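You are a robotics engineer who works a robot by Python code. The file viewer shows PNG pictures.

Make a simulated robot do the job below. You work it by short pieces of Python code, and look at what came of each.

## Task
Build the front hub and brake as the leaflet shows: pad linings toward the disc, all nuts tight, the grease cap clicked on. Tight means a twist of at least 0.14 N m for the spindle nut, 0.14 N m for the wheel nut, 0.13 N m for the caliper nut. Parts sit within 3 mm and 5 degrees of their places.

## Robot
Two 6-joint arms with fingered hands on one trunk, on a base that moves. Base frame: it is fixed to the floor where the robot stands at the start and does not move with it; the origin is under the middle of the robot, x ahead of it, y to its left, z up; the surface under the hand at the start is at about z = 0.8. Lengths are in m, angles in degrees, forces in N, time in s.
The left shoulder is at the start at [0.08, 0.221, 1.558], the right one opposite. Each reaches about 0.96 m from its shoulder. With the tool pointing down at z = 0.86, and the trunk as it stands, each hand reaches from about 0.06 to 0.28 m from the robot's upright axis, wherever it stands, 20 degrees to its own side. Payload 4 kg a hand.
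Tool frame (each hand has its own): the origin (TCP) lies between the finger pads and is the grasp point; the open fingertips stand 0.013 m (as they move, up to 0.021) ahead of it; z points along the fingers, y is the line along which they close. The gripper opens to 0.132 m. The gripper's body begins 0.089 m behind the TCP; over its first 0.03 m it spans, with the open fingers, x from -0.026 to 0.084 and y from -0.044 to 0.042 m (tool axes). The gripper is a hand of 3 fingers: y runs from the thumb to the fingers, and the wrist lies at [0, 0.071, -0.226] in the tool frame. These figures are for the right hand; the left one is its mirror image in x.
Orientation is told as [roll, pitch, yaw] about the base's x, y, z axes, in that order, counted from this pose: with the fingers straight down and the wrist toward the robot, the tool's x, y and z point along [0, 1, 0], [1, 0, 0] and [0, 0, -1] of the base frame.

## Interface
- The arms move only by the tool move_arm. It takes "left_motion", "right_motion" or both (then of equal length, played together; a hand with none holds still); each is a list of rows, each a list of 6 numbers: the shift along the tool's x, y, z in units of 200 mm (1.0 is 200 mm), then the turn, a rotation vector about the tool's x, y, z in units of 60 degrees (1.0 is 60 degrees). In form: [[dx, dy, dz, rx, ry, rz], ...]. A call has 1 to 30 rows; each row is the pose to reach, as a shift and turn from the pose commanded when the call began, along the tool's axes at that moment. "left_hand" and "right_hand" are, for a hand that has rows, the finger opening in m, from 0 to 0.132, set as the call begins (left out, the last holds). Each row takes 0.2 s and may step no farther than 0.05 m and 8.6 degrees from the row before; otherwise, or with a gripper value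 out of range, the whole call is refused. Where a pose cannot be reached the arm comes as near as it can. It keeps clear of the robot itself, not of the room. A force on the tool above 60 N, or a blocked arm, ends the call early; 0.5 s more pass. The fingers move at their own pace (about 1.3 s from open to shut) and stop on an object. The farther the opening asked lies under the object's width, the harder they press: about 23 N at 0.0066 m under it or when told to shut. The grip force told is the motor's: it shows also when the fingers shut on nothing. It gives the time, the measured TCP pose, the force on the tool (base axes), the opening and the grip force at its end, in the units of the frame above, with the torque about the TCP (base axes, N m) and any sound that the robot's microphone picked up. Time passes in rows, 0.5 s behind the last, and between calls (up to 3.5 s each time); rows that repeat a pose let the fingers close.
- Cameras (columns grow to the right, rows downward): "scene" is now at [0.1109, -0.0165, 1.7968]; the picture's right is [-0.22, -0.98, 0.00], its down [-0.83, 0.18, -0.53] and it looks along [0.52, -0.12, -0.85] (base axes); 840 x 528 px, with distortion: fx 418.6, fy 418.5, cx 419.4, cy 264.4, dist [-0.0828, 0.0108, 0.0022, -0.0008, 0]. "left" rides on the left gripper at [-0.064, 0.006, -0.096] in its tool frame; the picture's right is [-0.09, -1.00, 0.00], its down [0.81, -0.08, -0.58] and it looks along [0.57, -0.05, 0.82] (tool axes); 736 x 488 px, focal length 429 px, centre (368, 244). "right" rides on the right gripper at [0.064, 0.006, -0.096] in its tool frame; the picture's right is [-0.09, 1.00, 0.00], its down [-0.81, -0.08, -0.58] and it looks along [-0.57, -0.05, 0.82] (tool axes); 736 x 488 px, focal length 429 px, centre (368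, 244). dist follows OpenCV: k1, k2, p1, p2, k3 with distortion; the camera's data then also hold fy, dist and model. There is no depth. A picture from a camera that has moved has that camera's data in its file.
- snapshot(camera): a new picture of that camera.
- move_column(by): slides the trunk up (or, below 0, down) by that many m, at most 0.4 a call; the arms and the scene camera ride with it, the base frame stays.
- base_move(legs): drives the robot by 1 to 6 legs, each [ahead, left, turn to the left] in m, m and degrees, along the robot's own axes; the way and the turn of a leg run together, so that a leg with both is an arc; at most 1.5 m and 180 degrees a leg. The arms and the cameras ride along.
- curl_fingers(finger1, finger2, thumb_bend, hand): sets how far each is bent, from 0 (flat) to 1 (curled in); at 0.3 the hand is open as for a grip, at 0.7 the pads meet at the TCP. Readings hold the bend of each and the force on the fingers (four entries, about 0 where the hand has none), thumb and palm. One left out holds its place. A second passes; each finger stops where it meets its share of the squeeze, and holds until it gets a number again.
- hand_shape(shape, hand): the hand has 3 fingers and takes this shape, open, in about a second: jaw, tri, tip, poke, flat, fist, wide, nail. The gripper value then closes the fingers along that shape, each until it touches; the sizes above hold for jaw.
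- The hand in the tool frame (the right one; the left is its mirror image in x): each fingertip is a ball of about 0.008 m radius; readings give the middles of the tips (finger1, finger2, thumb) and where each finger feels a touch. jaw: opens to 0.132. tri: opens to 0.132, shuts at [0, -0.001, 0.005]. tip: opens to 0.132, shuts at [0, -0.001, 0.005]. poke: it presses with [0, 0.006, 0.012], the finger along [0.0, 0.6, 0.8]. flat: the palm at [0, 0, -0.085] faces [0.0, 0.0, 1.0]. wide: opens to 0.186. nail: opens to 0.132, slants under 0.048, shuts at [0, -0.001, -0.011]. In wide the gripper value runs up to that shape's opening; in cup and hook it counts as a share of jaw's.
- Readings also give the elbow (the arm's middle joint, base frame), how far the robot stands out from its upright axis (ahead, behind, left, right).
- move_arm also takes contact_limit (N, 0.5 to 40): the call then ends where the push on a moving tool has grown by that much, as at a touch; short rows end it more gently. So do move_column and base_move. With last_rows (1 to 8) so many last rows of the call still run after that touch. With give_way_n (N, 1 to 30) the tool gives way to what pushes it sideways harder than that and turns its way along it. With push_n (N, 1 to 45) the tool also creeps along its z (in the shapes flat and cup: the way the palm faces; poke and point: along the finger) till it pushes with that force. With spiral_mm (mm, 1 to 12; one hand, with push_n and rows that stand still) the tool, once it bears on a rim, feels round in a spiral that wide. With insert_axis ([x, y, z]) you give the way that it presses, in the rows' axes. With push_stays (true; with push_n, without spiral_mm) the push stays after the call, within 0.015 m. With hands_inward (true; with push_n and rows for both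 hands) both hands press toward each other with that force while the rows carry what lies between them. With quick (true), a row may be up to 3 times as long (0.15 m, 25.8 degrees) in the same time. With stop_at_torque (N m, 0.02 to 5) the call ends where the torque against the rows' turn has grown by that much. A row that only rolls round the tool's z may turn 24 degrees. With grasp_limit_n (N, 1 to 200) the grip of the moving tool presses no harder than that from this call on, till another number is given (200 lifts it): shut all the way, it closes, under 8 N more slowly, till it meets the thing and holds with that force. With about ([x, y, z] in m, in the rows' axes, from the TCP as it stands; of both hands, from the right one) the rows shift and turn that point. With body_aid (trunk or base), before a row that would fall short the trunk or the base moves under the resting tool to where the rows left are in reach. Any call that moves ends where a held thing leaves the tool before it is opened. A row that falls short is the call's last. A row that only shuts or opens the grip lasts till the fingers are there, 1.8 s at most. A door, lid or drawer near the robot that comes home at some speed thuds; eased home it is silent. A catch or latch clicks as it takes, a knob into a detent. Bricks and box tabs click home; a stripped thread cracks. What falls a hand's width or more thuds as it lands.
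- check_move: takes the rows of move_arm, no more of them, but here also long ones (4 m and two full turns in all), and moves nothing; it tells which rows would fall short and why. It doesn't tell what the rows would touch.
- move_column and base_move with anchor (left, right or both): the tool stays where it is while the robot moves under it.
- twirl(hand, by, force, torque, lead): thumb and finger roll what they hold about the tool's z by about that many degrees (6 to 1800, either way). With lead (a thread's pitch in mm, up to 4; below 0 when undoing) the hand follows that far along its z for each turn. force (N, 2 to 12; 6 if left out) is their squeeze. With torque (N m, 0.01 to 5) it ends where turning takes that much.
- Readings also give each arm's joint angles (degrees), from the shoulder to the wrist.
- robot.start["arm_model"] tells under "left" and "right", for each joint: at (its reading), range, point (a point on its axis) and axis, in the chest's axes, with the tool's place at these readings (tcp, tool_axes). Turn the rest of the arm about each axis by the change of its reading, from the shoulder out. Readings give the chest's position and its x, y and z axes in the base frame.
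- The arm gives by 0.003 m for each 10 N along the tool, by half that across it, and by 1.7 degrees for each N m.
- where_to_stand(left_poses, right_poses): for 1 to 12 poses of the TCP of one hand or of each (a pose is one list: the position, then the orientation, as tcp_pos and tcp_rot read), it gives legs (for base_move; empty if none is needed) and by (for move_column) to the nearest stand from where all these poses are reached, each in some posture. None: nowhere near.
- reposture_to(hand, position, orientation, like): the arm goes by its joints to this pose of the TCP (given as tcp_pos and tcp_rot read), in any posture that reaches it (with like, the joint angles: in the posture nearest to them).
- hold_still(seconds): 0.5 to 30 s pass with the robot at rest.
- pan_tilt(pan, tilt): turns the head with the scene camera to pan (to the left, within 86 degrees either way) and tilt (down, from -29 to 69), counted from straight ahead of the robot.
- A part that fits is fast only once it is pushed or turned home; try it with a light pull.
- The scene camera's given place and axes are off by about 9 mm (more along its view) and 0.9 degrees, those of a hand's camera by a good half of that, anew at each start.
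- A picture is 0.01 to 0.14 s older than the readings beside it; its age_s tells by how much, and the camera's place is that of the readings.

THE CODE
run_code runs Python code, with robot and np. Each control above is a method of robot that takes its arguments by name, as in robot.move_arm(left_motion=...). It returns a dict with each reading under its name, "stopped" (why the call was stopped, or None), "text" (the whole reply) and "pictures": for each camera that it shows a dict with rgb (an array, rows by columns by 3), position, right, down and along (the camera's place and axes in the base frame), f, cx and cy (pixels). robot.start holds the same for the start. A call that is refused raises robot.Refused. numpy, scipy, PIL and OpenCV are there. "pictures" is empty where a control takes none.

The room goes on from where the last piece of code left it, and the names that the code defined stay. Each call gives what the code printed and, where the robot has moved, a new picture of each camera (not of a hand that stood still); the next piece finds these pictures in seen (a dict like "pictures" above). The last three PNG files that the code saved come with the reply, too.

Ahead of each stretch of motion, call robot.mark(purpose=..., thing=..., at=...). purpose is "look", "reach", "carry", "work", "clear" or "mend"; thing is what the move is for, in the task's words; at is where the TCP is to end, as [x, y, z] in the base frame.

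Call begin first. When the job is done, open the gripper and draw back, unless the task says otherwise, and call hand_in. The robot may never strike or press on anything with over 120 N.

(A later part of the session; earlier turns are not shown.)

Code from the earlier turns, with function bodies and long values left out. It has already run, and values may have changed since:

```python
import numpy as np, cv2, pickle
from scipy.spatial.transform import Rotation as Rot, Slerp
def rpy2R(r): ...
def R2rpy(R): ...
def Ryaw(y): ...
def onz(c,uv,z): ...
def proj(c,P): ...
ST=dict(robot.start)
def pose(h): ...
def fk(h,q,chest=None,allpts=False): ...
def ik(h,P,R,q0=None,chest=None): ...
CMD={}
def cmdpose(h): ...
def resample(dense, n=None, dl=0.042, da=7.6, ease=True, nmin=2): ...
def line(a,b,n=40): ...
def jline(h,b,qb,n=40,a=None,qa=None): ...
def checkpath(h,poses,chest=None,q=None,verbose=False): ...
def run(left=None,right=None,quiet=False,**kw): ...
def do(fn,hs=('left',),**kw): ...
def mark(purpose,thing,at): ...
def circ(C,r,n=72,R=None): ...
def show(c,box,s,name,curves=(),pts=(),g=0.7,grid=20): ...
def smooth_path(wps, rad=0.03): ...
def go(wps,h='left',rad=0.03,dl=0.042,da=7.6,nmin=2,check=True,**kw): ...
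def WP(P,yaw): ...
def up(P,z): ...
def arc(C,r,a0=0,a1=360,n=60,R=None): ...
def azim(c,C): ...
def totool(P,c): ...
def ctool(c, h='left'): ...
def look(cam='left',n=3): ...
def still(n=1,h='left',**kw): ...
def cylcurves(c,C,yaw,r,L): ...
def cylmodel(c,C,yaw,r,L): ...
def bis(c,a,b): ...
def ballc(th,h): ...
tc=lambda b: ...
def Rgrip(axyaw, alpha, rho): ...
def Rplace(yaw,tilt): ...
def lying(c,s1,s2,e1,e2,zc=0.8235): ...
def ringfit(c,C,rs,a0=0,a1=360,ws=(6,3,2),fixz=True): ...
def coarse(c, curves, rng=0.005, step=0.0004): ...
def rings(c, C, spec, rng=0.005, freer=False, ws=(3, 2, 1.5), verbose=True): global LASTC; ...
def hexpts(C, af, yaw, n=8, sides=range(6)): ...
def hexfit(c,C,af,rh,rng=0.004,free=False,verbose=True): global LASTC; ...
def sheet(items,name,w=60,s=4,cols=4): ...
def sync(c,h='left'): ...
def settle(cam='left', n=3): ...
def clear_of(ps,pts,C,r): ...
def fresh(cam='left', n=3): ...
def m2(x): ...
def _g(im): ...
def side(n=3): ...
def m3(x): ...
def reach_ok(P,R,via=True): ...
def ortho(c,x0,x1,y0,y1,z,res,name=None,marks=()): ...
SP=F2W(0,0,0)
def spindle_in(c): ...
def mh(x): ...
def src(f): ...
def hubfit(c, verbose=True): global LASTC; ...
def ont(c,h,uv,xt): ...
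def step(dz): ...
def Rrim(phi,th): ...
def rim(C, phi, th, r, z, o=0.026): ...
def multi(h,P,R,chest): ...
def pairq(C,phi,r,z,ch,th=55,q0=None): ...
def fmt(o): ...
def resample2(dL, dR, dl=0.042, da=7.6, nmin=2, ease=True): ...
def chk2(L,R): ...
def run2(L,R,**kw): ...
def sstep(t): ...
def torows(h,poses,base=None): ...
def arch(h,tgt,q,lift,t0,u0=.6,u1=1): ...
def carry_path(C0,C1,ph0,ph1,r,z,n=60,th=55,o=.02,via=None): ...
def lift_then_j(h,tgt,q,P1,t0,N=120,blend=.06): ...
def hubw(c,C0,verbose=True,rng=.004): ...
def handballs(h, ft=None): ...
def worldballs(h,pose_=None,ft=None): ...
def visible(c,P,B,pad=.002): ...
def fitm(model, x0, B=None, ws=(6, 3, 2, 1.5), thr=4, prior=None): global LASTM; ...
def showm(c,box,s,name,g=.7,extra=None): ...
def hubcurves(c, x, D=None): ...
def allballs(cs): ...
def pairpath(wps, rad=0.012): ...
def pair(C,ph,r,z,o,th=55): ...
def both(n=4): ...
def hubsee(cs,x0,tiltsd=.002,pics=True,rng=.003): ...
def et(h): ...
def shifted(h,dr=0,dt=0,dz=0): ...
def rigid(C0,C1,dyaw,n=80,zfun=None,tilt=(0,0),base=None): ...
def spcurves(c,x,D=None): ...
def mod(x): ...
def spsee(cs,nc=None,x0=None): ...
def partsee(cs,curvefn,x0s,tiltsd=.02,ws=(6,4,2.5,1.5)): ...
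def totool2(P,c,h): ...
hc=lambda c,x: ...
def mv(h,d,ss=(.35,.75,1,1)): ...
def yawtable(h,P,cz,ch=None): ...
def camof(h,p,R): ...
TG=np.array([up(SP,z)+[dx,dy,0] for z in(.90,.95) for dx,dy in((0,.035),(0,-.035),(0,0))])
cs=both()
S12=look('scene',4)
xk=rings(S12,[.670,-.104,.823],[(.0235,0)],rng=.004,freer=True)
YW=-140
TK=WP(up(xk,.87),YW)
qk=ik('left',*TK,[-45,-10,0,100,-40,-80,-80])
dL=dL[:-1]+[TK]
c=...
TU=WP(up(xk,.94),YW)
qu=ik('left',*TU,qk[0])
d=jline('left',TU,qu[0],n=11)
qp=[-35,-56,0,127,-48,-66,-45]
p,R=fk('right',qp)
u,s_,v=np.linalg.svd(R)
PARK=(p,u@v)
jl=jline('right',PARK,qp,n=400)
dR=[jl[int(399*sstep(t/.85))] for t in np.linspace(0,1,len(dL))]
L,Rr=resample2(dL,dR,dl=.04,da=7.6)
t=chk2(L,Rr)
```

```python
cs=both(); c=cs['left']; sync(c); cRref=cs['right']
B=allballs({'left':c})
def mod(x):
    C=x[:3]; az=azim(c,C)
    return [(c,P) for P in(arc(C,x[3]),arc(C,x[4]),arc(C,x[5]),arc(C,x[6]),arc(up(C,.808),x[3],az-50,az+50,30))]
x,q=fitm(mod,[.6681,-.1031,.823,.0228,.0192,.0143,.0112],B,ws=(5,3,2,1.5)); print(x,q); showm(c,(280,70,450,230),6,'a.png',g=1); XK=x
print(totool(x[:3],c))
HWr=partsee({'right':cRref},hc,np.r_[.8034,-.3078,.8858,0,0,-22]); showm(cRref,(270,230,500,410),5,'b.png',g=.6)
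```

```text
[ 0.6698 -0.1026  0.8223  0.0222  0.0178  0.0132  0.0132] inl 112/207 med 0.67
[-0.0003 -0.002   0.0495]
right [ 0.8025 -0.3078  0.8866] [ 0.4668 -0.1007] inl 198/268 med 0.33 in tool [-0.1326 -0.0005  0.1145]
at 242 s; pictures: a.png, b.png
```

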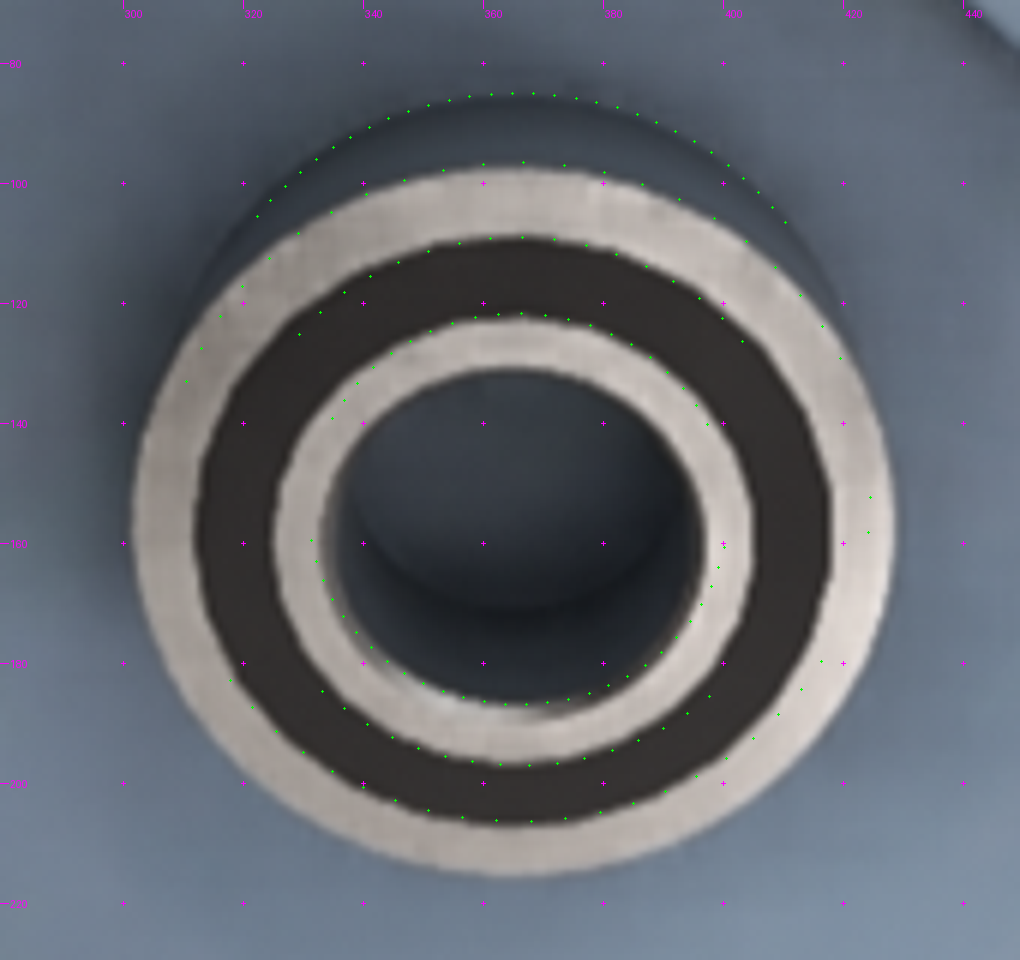

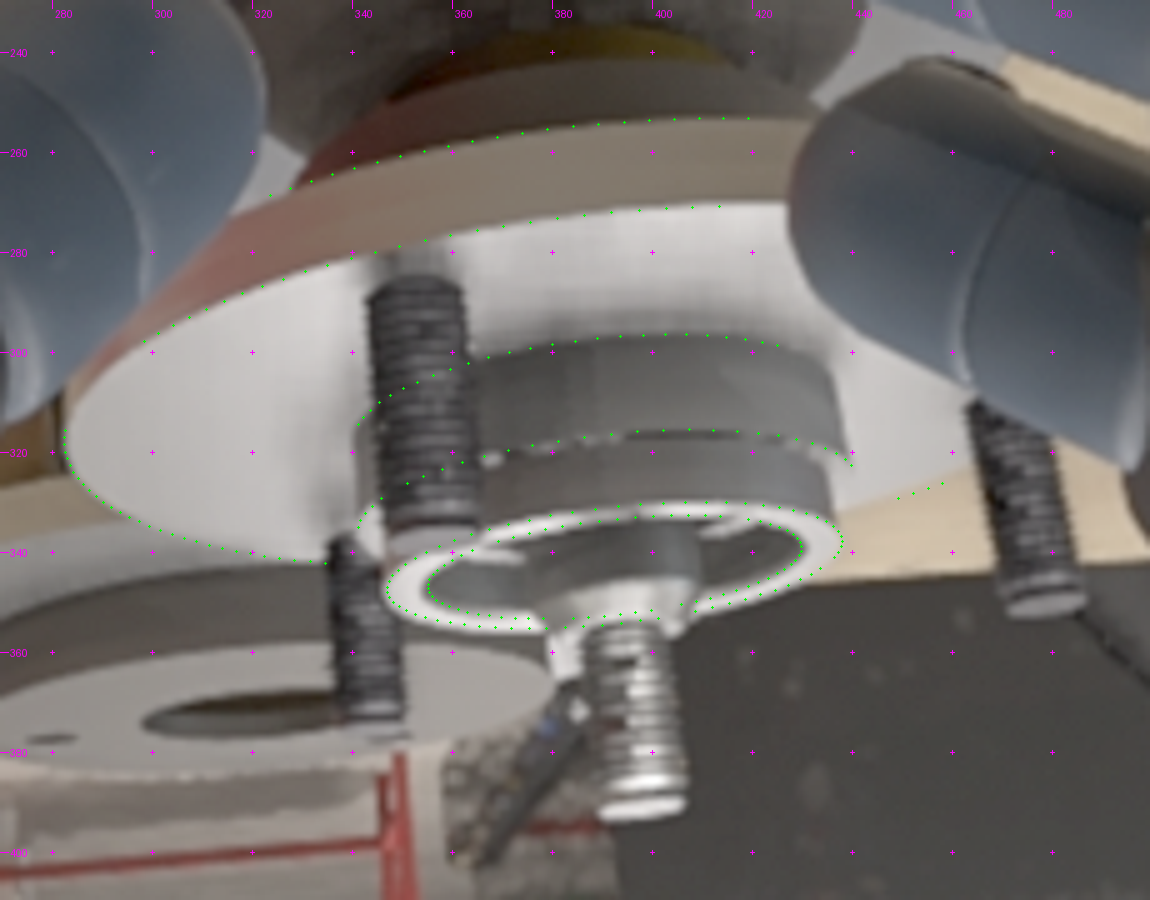

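```python
C0=onz(c,(365,158),.8225)
x,q=fitm(mod,np.r_[C0,.0235,.0196,.0148,.0118],B,ws=(4,3,2,1.5)); print(x,q); showm(c,(280,70,450,230),6,'a.png',g=1); XK=x
print(totool(x[:3],c))
```

```text
[ 0.671  -0.1041  0.8232  0.024   0.0201  0.0152  0.0122] inl 262/262 med 0.10
[ 0.0016 -0.0018  0.0486]
at 242 s; pictures: a.png
```

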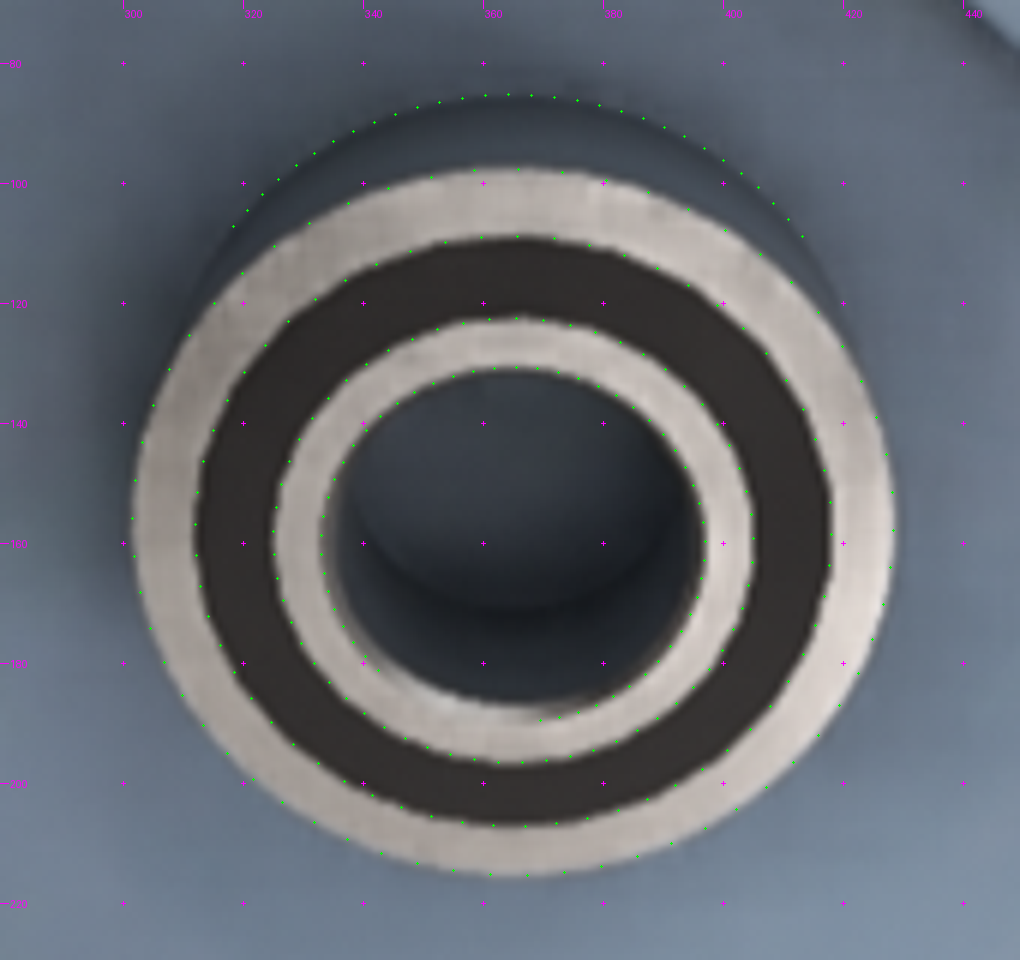

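```python
R=Ryaw(YW); T=up(XK,.8235)+R[:,1]*.0015
r=go([(up(T,.845),R),(T,R)],dl=.016,rad=.015)
r=still(1,left_hand=0.0,grasp_limit_n=20)
if r['left_grip_force']<15: r=still(2)
print(r['left_touch'],r['left_fingertips'])
mark('carry','outer bearing',up(SP,.918))
r=go([(T+[0,0,.016],R)],dl=.007)
KD=XK[3:].copy()
def ringpart(c,C0,rs,h=None,tilt=False,zsd=.01,ws=(4,3,2,1.5),hd='left'):
    B=allballs({hd:c})
    def mod(x):
        C=x[:3]; az=azim(c,C); Q=Rot.from_rotvec([x[3],x[4],0]).as_matrix()
        return [(c,arc(C,r_,R=Q)) for r_ in rs]+([(c,arc(C-Q[:,2]*h,rs[0],az-50,az+50,30,R=Q))] if h else [])
    x0=np.r_[C0,0,0]; x0[:2]+=coarse(c,[P for _,P in mod(x0)],.003,.0004)[:2]
    x,q=fitm(mod,x0,B,ws=ws,prior=[.01,.01,zsd]+[.05 if tilt else 1e-5]*2); print('part',x[:3],np.degrees(x[3:]),q,'in tool',totool2(x[:3],c,hd)); return x
settle(); c=fresh(); p,R_=ctool(c); xk=ringpart(c,p+R_@[0,-.0015,.0003],KD,.015,True); showm(c,(260,130,470,330),5,'a.png',g=1)
```

```text
t=243.2 stopped=None
 left pos [0.6675, -0.1043, 0.822] rot [-0.4, 0.0, -140.0] F [0.4, 1.7, 3.5] T [-0.09, 0.11, -0.03] open 0.0570 grip 0.1
 left_touch: [[-0.0105, 0.0376, 0.0141], [0.0132, 0.0365, 0.0133], -]
 left joints allow a turn about the tool's z of: [80.0, -50.0]
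t=244.1 stopped=None
 left pos [0.6679, -0.1046, 0.8222] rot [-0.3, 0.1, -140.0] F [0.5, -0.1, 3.9] T [0.02, -0.07, -0.03] open 0.0420 grip 0.0
 left_mean force: [-0.06, 0.26, 3.39]
 left_touch: [[-0.0094, 0.0254, 0.0101], [0.0123, 0.0262, 0.0119], [0.0011, -0.031, 0.012]]
 right_mean force: [0.24, 0.02, -0.1]
 left joints allow a turn about the tool's z of: [80.0, -50.0]
t=244.8 stopped=None
 left pos [0.6676, -0.1048, 0.822] rot [-0.3, -0.1, -140.0] F [-0.9, 0.2, 2.7] T [-0.08, 0.07, 0.01] open 0.0396 grip 20.2
 left_mean force: [-0.58, -0.49, 3.19]
 left_touch: [[-0.0091, 0.0228, 0.006], [0.0099, 0.0242, 0.0058], [0.0006, -0.021, 0.0035]]
 right_mean force: [0.01, -0.05, 0.05]
 left joints allow a turn about the tool's z of: [80.0, -50.0]
[[-0.0091, 0.0228, 0.006], [0.0099, 0.0242, 0.0058], [0.0006, -0.021, 0.0035]] [[-0.0123, 0.0273, 0.0053], [0.0121, 0.0279, 0.0048], [-0.0006, -0.0274, 0.0036]]
t=245.8 stopped=None
 left pos [0.6696, -0.1037, 0.8377] rot [-0.4, 0.1, -139.9] F [0.5, -0.2, -1.0] T [0.0, 0.0, 0.02] open 0.0395 grip 19.7
 left_touch: [[-0.009, 0.0214, 0.0044], [0.0101, 0.0223, 0.0051], [0.0003, -0.0207, 0.003]]
 left joints allow a turn about the tool's z of: [80.0, -40.0]
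part [ 0.6693 -0.1084  0.8393] [ 1.2967 -0.7374] inl 230/236 med 0.21 in tool [ 0.0023  0.002  -0.0005]
at 246 s; pictures: scene, left, a.png
```

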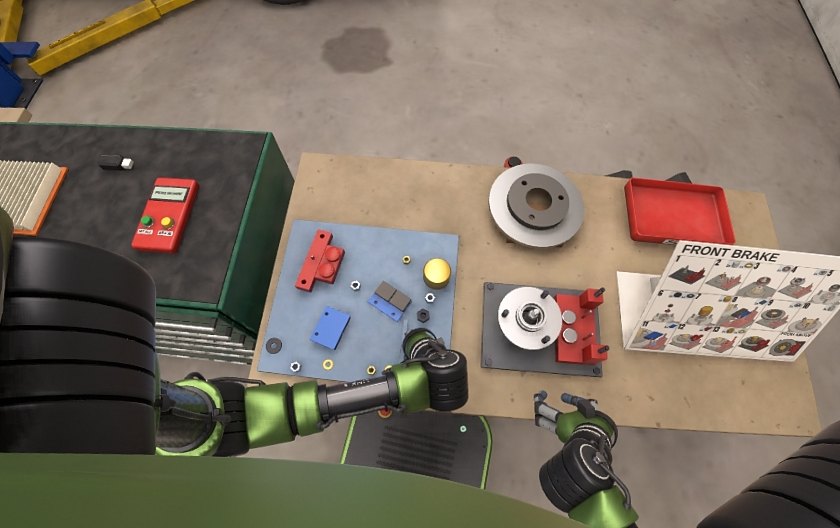

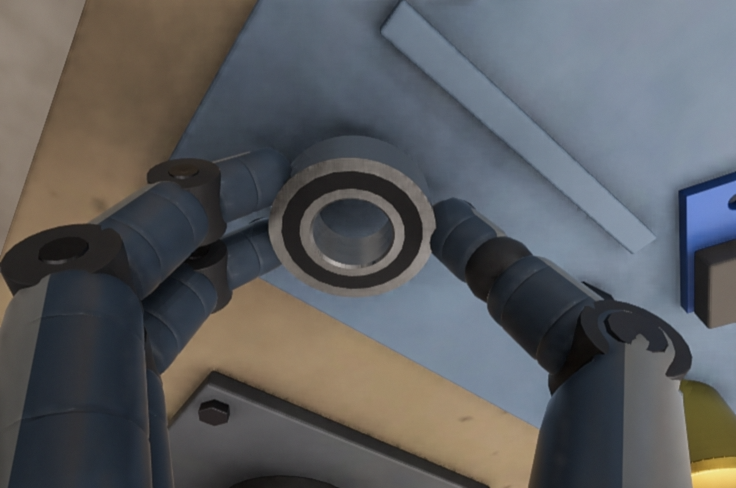

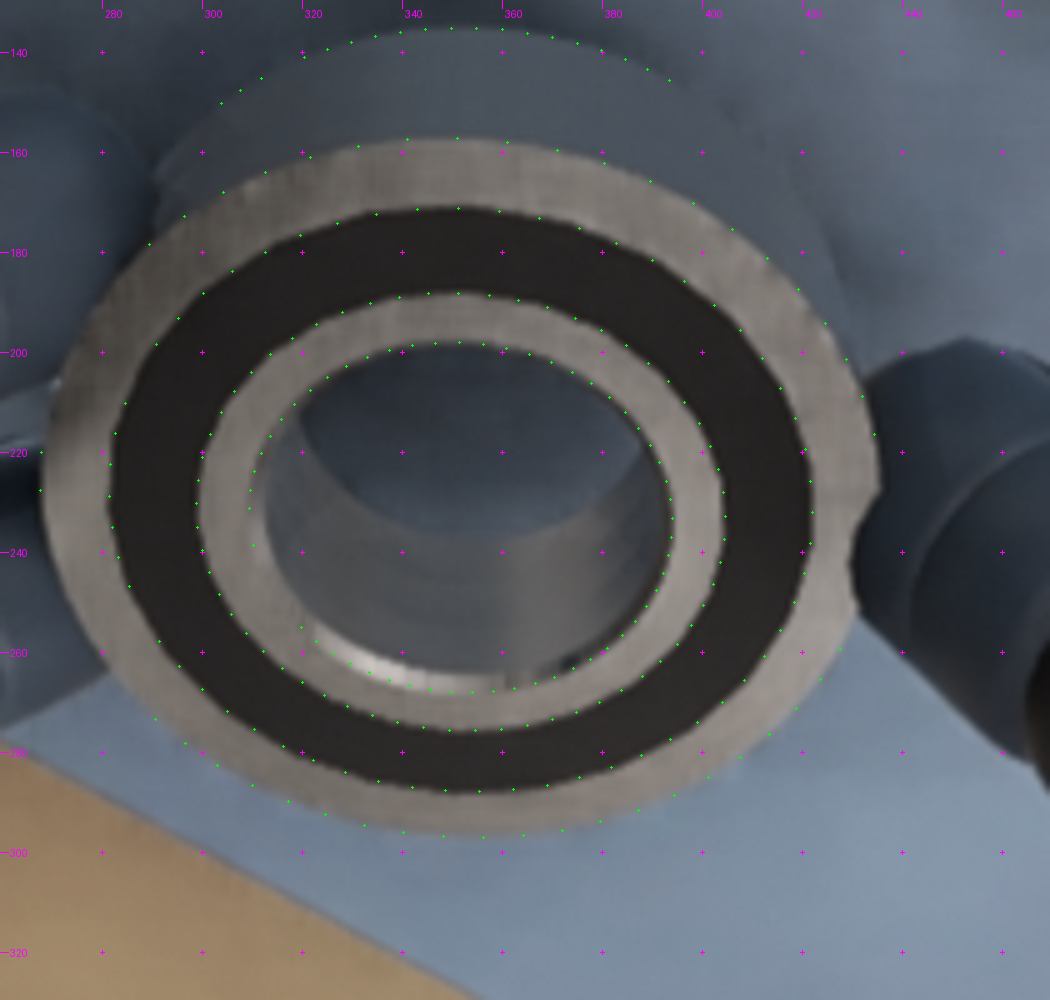

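```python
OB=np.array([.0015,.002,-.0015]); R=Ryaw(YW); T=up(SP,.957)-R@[OB[0],OB[1],0]
p=cmdpose('left')[0]
r=go([(up(p+(T-p)*.25,.935),R),(up(p+(T-p)*.7,.972),R),(up(T,.968),R),(T,R)],dl=.026,rad=.04)
settle(); c=fresh(); sync(c); p,R_=ctool(c); xk=ringpart(c,p+R_@OB,KD*.985,.015,True); showm(c,(230,90,500,330),4,'a.png',g=1)
HWl=partsee({'left':c},hc,np.r_[.8034,-.3078,.8858,0,0,-22],tiltsd=.002)
```

```text
t=249.0 stopped=None
 left pos [0.802, -0.3046, 0.9556] rot [0.0, 0.3, -139.9] F [0.0, 0.8, -1.4] T [0.01, -0.01, -0.02] open 0.0396 grip 20.2
 left_touch: [[-0.0091, 0.022, 0.0054], [0.0102, 0.0229, 0.0049], [-0.0002, -0.022, 0.0032]]
 left joints allow a turn about the tool's z of: [80.0, -20.0]
part [ 0.801  -0.3073  0.9568] [ 0.9171 -1.0381] inl 224/247 med 0.29 in tool [ 0.0013  0.0017 -0.002 ]
left [ 0.8041 -0.3074  0.8853] [-0.2062 -0.1057] inl 167/197 med 0.21 in tool [ 0.0033 -0.0002  0.0696]
at 249 s; pictures: scene, left, a.png
```

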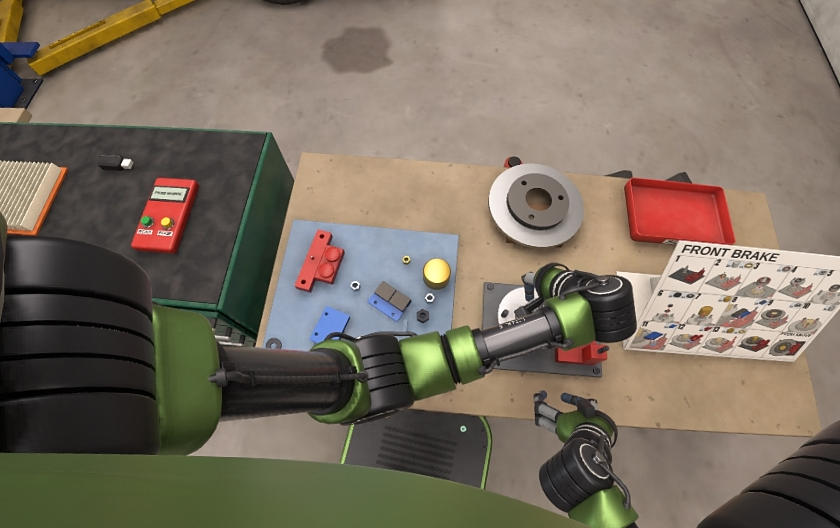

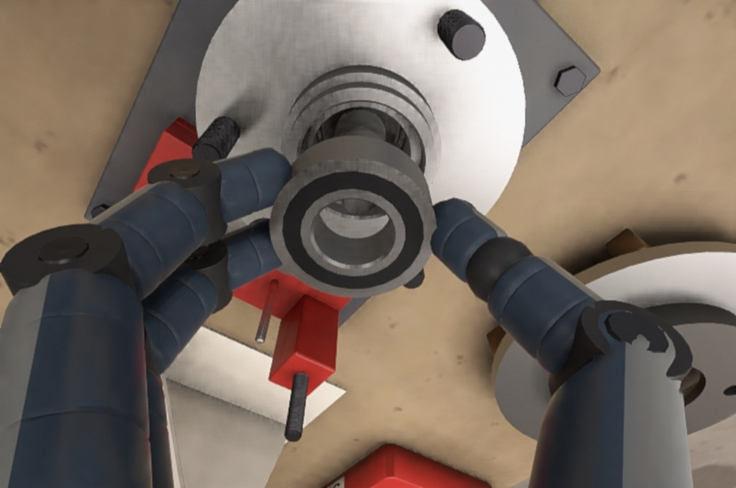

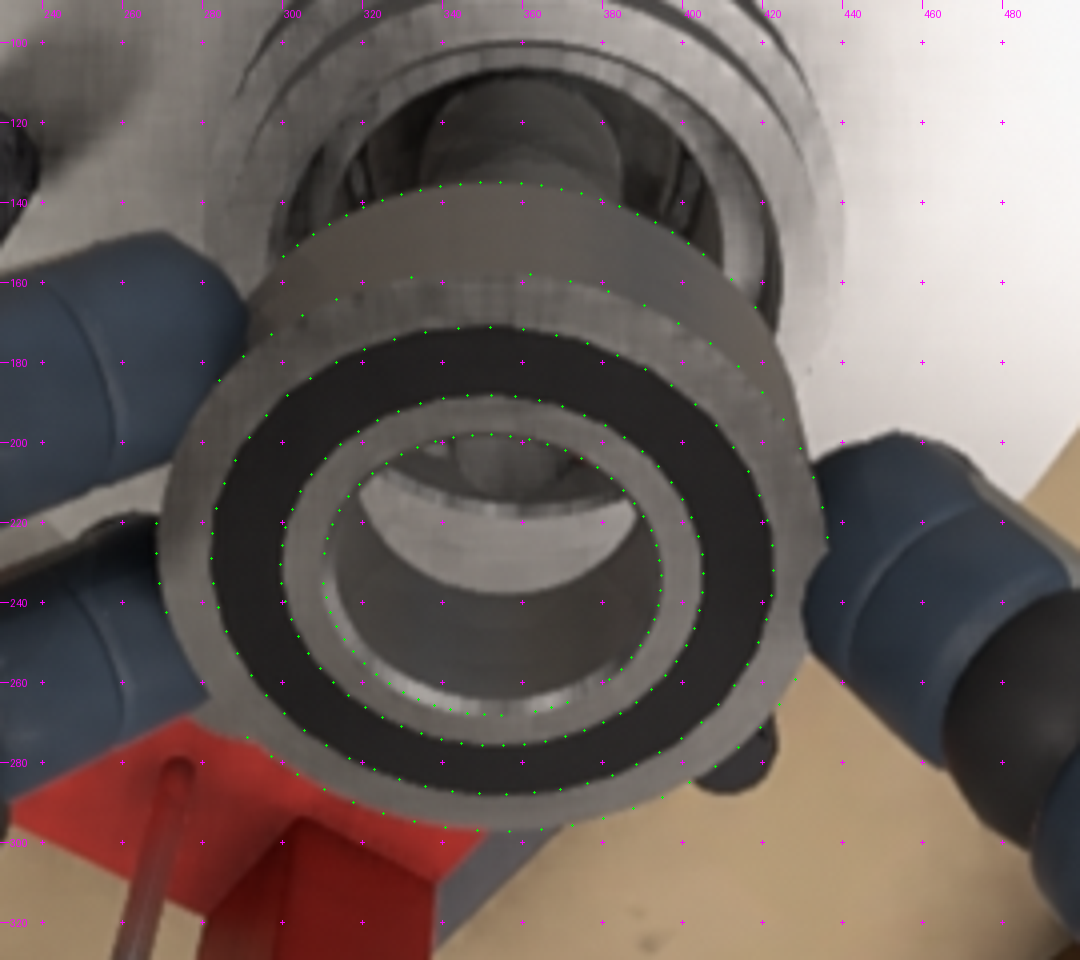

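```python
p,R=cmdpose('left'); d=np.r_[HWl['left'][:2]-xk[:2],0]*.9
r=go([(p+d+[0,0,-.006],R),(up(p+d,.9305),R)],dl=.009,rad=.004,contact_limit=4)
cs=both(); c=cs['left']; sync(c); p,R_=ctool(c); xk=ringpart(c,p+R_@OB,KD*.985,.015,True)
xt=rings(c,up(SP,.934),[(.005,0,70,290)],rng=.002); Lt=LASTC
HWl=partsee({'left':c},hc,np.r_[.8034,-.3078,.8858,0,0,-22],tiltsd=.002)
show(c,(230,90,500,330),4,'a.png',Lt,g=.8)
show(cs['right'],(300,290,480,440),6,'b.png',[circ(up(HWr['right'],z+.0008),r_) for r_,z in((.0237,xk[2]),(.0237,xk[2]-.015),(.0287,.905))],g=.6)
```

```text
t=250.7 stopped=None
 left pos [0.8033, -0.3043, 0.9299] rot [0.0, 0.3, -139.9] F [0.3, -1.2, -0.5] T [-0.02, 0.01, -0.03] open 0.0396 grip 19.9
 left_touch: [[-0.0088, 0.0226, 0.0052], [0.01, 0.0232, 0.0054], [-0.0004, -0.0224, 0.0033]]
 left joints allow a turn about the tool's z of: [80.0, -30.0]
part [ 0.8031 -0.3077  0.9331] [ 0.9298 -1.3268] inl 211/237 med 0.24 in tool [ 0.0013  0.0017 -0.002 ]
rings [ 0.803 -0.309  0.934] [] inl 58/60 med 0.09
left [ 0.8037 -0.3086  0.8849] [-0.0888 -0.0356] inl 140/164 med 0.23 in tool [0.0023 0.0022 0.0462]
at 251 s; pictures: scene, left, a.png, b.png
```

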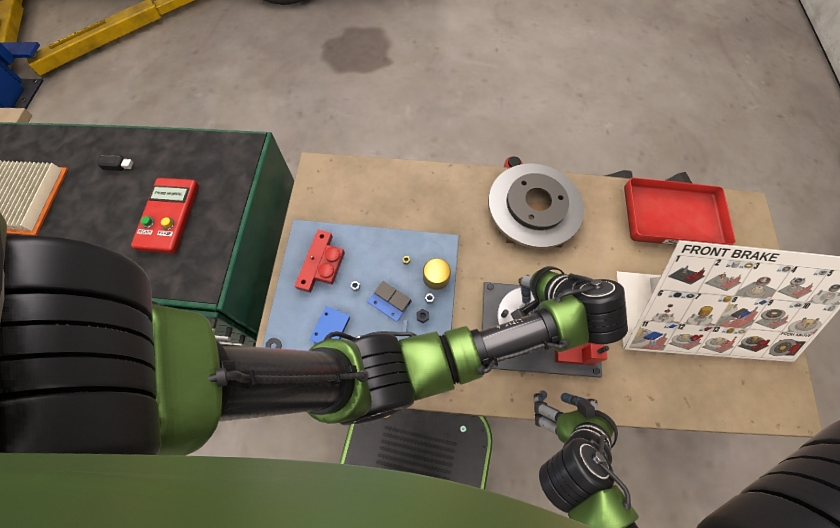

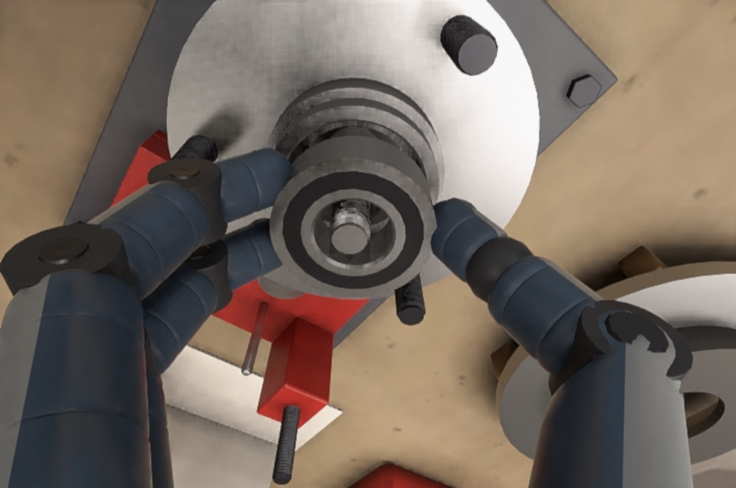

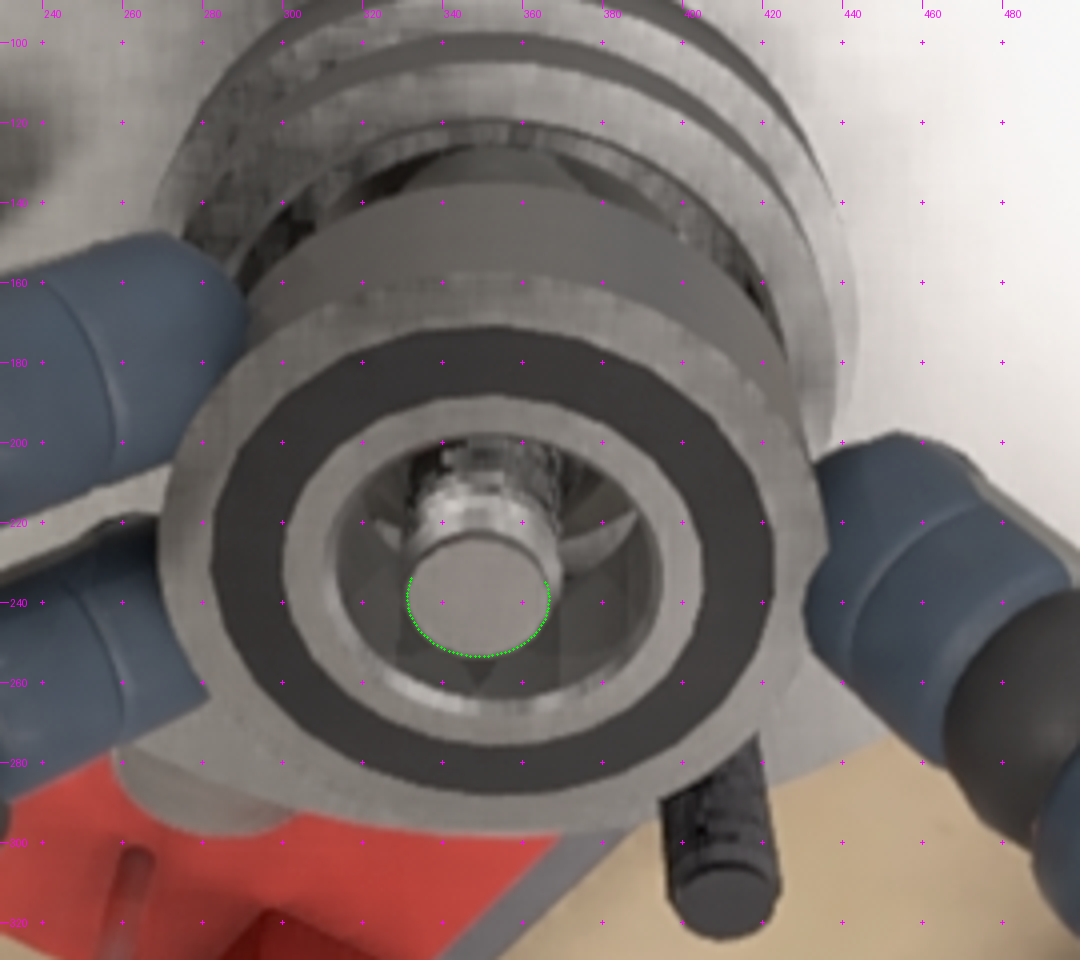

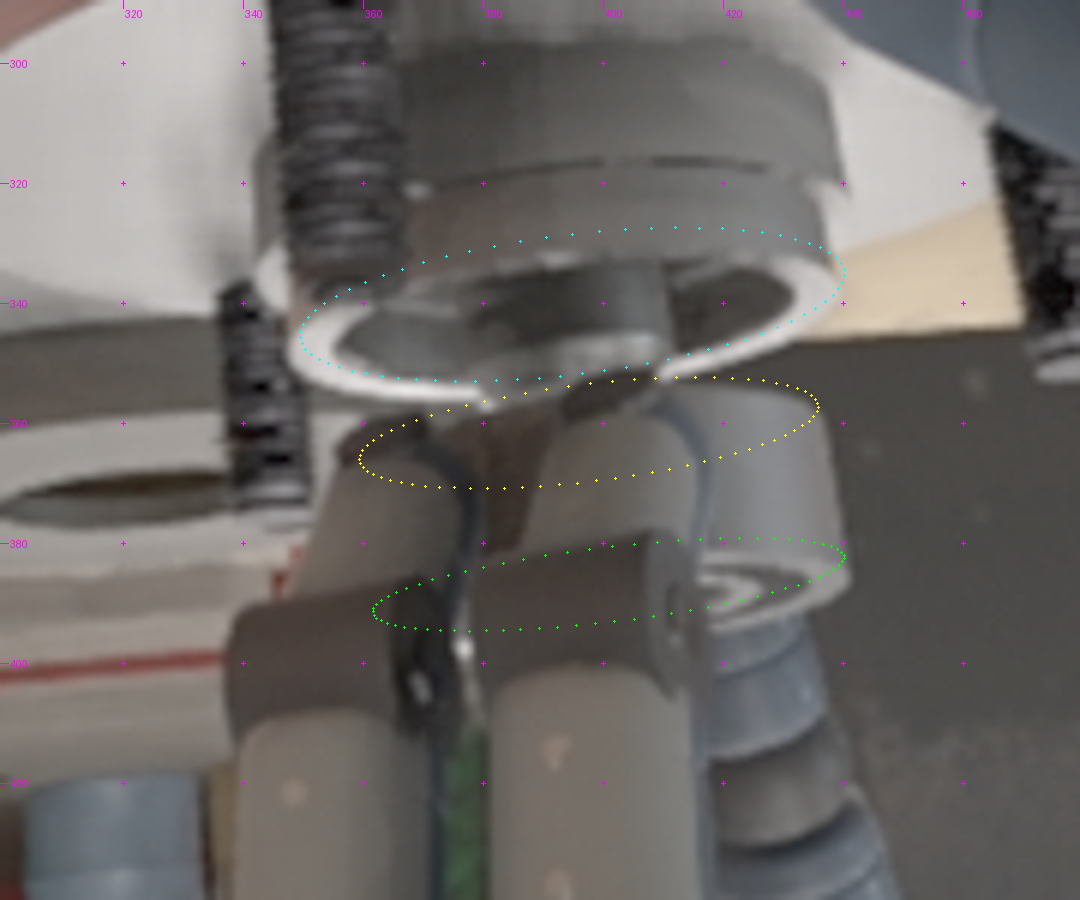

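```python
mark('work','outer bearing',up(SP,.912))
p,R=cmdpose('left'); d=np.array([.0003,-.0012,0])
r=go([(p+d+[0,0,-.002],R),(up(p+d,.9105),R)],dl=.004,rad=.002,contact_limit=4)
cs=both(); c=cs['left']; sync(c); p,R_=ctool(c); xk=ringpart(c,p+R_@OB,KD*.985,None,True); print(p)
xt=rings(c,up(SP,.934),[(.005,0,70,290)],rng=.002)
```

```text
t=252.2 stopped=stopped in row 5 (left hand): the force on the tool changed by as much as was asked; the commanded pose now lies on the row's line, as far along as the tool got
 left pos [0.8031, -0.3069, 0.9218] rot [0.0, 0.3, -140.0] F [-2.6, 0.0, -1.5] T [-0.02, 0.04, -0.02] open 0.0398 grip 19.4
 left_touch: [[-0.0095, 0.0212, 0.0047], [0.01, 0.0227, 0.0052], [0.0001, -0.0216, 0.0028]]
 left joints allow a turn about the tool's z of: [80.0, -30.0]
 stopped in row 5 (left hand): the force on the tool changed by as much as was asked; the commanded pose now lies on the row's line, as far along as the tool got
part [ 0.8026 -0.3077  0.9235] [ 0.9937 -0.7497] inl 194/205 med 0.21 in tool [ 0.0014  0.0016 -0.0019]
[ 0.803  -0.3056  0.9216]
rings [ 0.8034 -0.3086  0.934 ] [] inl 24/60 med 0.62
at 252 s; pictures: scene, left
```

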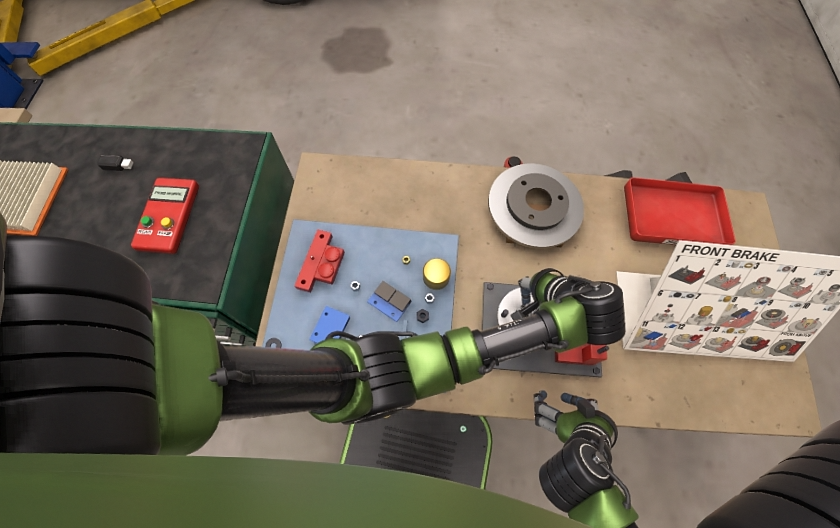

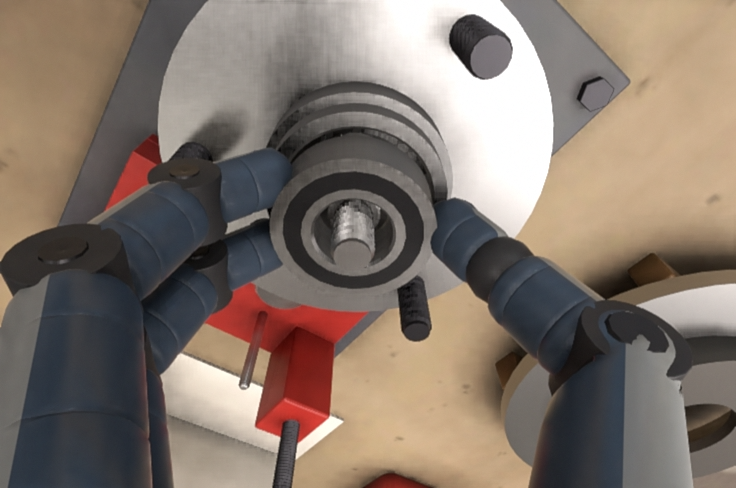

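```python
p,R=cmdpose('left')
r=run(left=[(p+[-.0004,-.0002,0],R)]*7,push_n=6)
cs=both(); c=cs['left']; sync(c); p,R_=ctool(c); xk=ringpart(c,p+R_@OB,KD*.985,None,True); print(p)
show(cs['right'],(300,290,480,440),6,'b.png',[],g=.6)
```

```text
t=253.8 stopped=None
 left pos [0.8039, -0.3068, 0.9177] rot [0.2, 0.1, -140.0] F [-3.2, -0.5, 4.5] T [-0.12, 0.14, 0.01] open 0.0400 grip 20.4
 left_mean force: [-2.33, -0.33, 4.34]
 left_touch: [[-0.0105, 0.0223, 0.0071], [0.0101, 0.0233, 0.0066], [0.0008, -0.0218, 0.0033]]
 right_mean force: [0.3, 0.19, -0.12]
 left joints allow a turn about the tool's z of: [80.0, -30.0]
part [ 0.8039 -0.3086  0.9211] [ 0.643  -0.0303] inl 178/201 med 0.23 in tool [ 0.0014  0.0011 -0.0021]
[ 0.8039 -0.3068  0.919 ]
at 254 s; pictures: scene, left, b.png
```

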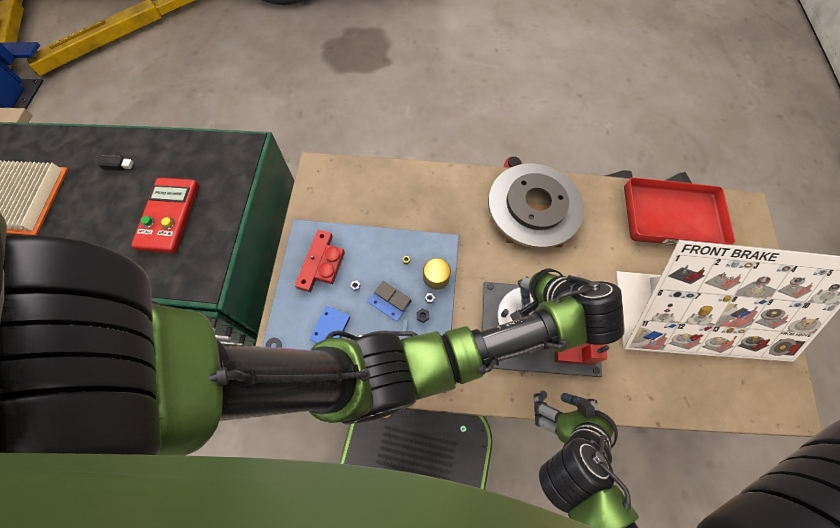

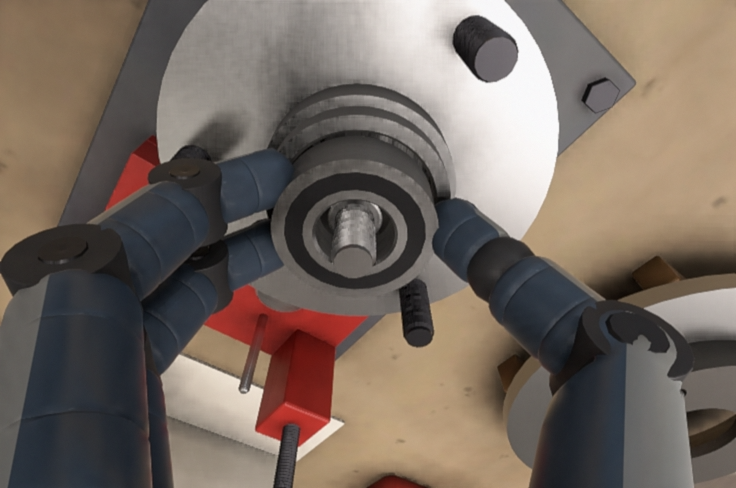

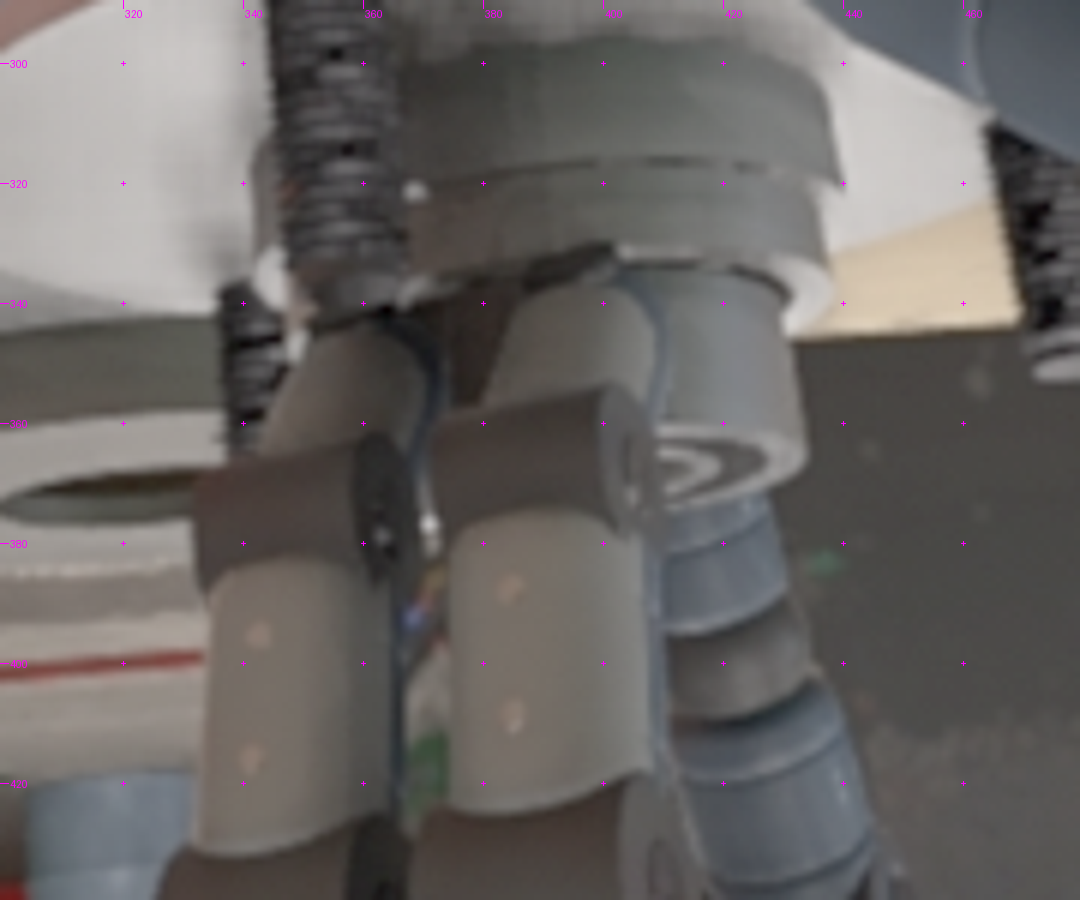

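```python
p,R=cmdpose('left')
r=run(left=[(p,R)]*3,left_hand=0.054)
cs=both(); c=cs['left']; sync(c); p,R_=ctool(c); xk=ringpart(c,up(SP,.913),KD*.985,None,True); print(p)
show(cs['right'],(300,290,480,440),6,'b.png',[],g=.6)
```

```text
t=256.8 stopped=None
 left pos [0.8039, -0.3054, 0.919] rot [0.1, 0.1, -140.0] F [0.0, -0.7, 0.0] T [0.0, -0.02, 0.01] open 0.0542 grip 0.0
 left_mean force: [-0.46, -0.11, -0.13]
 right_mean force: [-0.06, 0.05, 0.03]
 left joints allow a turn about the tool's z of: [80.0, -30.0]
part [ 0.8045 -0.3082  0.9166] [0.8912 7.1162] inl 192/214 med 0.28 in tool [0.0027 0.0004 0.0022]
[ 0.8031 -0.3059  0.9188]
at 257 s; pictures: scene, left, b.png
```

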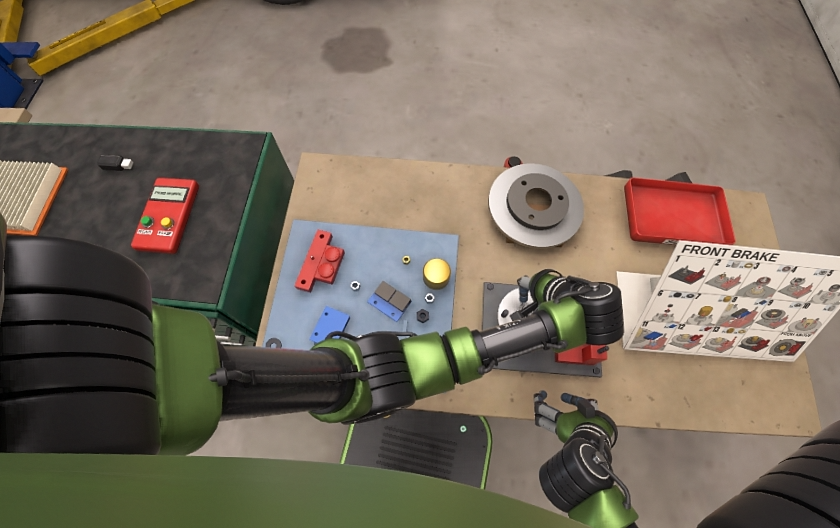

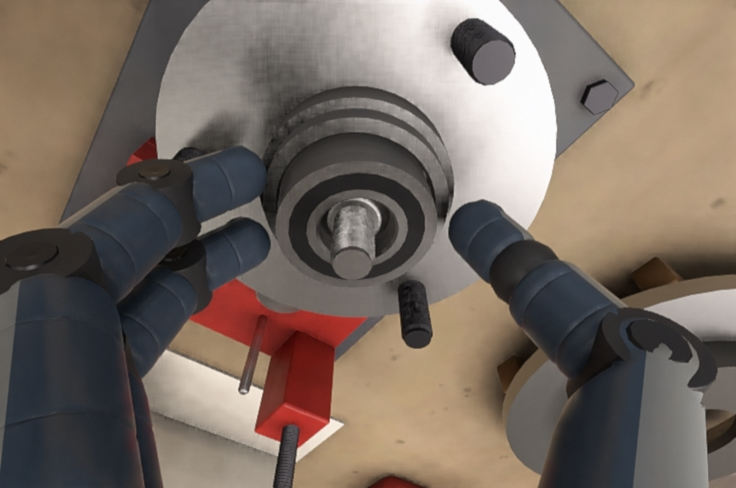

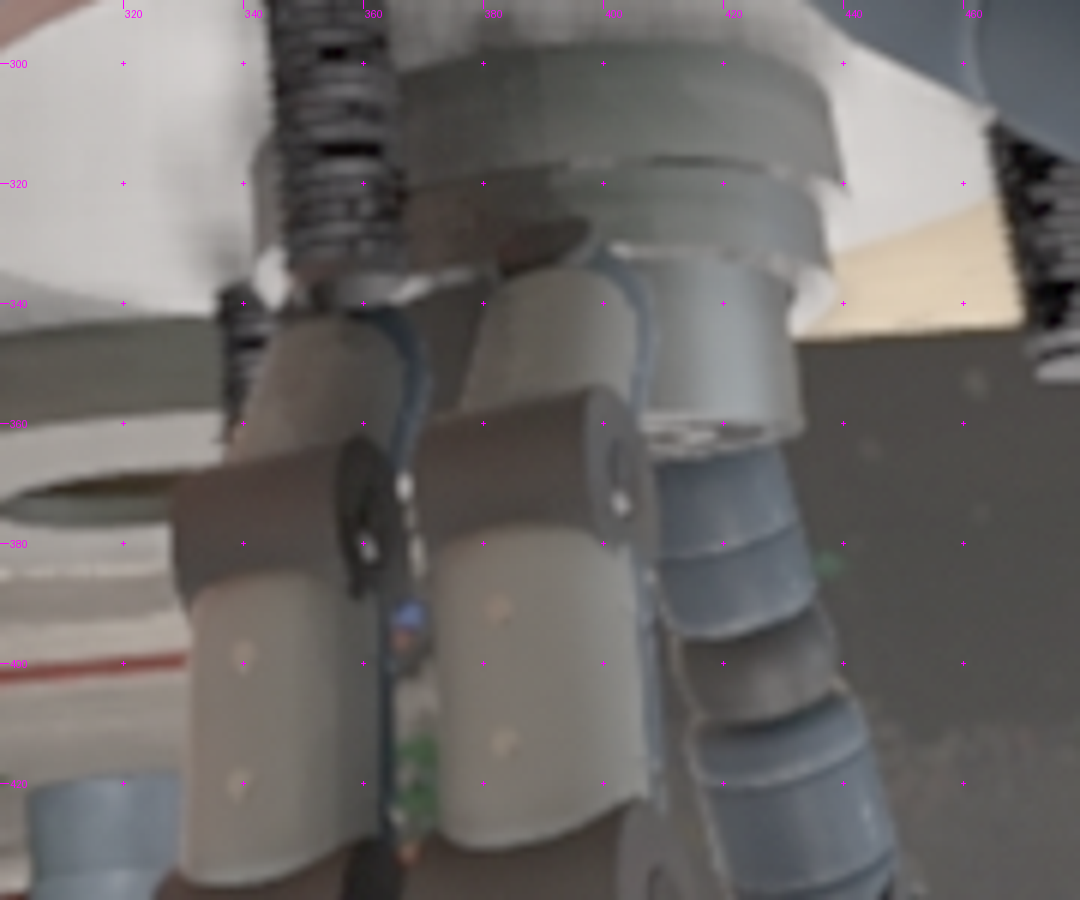

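```python
mark('mend','outer bearing',up(SP,.927))
R=Ryaw(YW); T=np.array([.8034,-.3082,.939])+R[:,1]*.0005
r=go([(T,R)],dl=.01)
r=still(1,left_hand=0.02)
r=go([(up(T,.9245),R)],dl=.003,contact_limit=9)
print(r.get('left_touch'),r['left_fingertips'])
cs=both(); c=cs['left']; sync(c); p,R_=ctool(c); xk=ringpart(c,up(SP,.913),KD*.985,None,True); print(p)
show(cs['right'],(300,290,480,440),6,'b.png',[],g=.6)
```

```text
!! off from commanded left [ 0.0011  0.0005 -0.0036] 0.14142134726243152
t=258.0 stopped=None
 left pos [0.8041, -0.308, 0.9354] rot [0.1, 0.1, -140.0] F [0.0, 1.1, -1.5] T [0.0, 0.01, 0.0] open 0.0542 grip 0.1
 left joints allow a turn about the tool's z of: [80.0, -30.0]
!! off from commanded left [ 0.0012  0.0005 -0.0033] 0.14142134726243152
t=259.7 stopped=None
 left pos [0.8042, -0.308, 0.9357] rot [0.1, 0.1, -140.0] F [0.6, -0.4, 0.6] T [-0.02, 0.01, 0.0] open 0.0191 grip 0.0
 left_mean force: [0.19, 0.32, 0.07]
 right_mean force: [0.17, -0.09, -0.11]
 left joints allow a turn about the tool's z of: [80.0, -30.0]
t=261.8 stopped=stopped in row 7 (left hand): the force on the tool changed by as much as was asked; the commanded pose now lies on the row's line, as far along as the tool got
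 left pos [0.8045, -0.3088, 0.9275] rot [0.1, 0.2, -140.0] F [0.1, 0.6, 1.6] T [0.04, -0.04, -0.03] open 0.0204 grip 0.1
 left_touch: [-, -, [-0.0005, -0.0204, 0.0153]]
 left joints allow a turn about the tool's z of: [80.0, -30.0]
 stopped in row 7 (left hand): the force on the tool changed by as much as was asked; the commanded pose now lies on the row's line, as far along as the tool got
[None, None, [-0.0005, -0.0204, 0.0153]] [[-0.0118, 0.0185, 0.0045], [0.0123, 0.0174, 0.0048], [0.0012, -0.0189, 0.0043]]
part [ 0.8026 -0.3086  0.9127] [-0.1951  0.2214] inl 99/111 med 0.22 in tool [-0.0005  0.0002  0.0147]
[ 0.8032 -0.3088  0.9274]
at 262 s; pictures: scene, left, b.png
```

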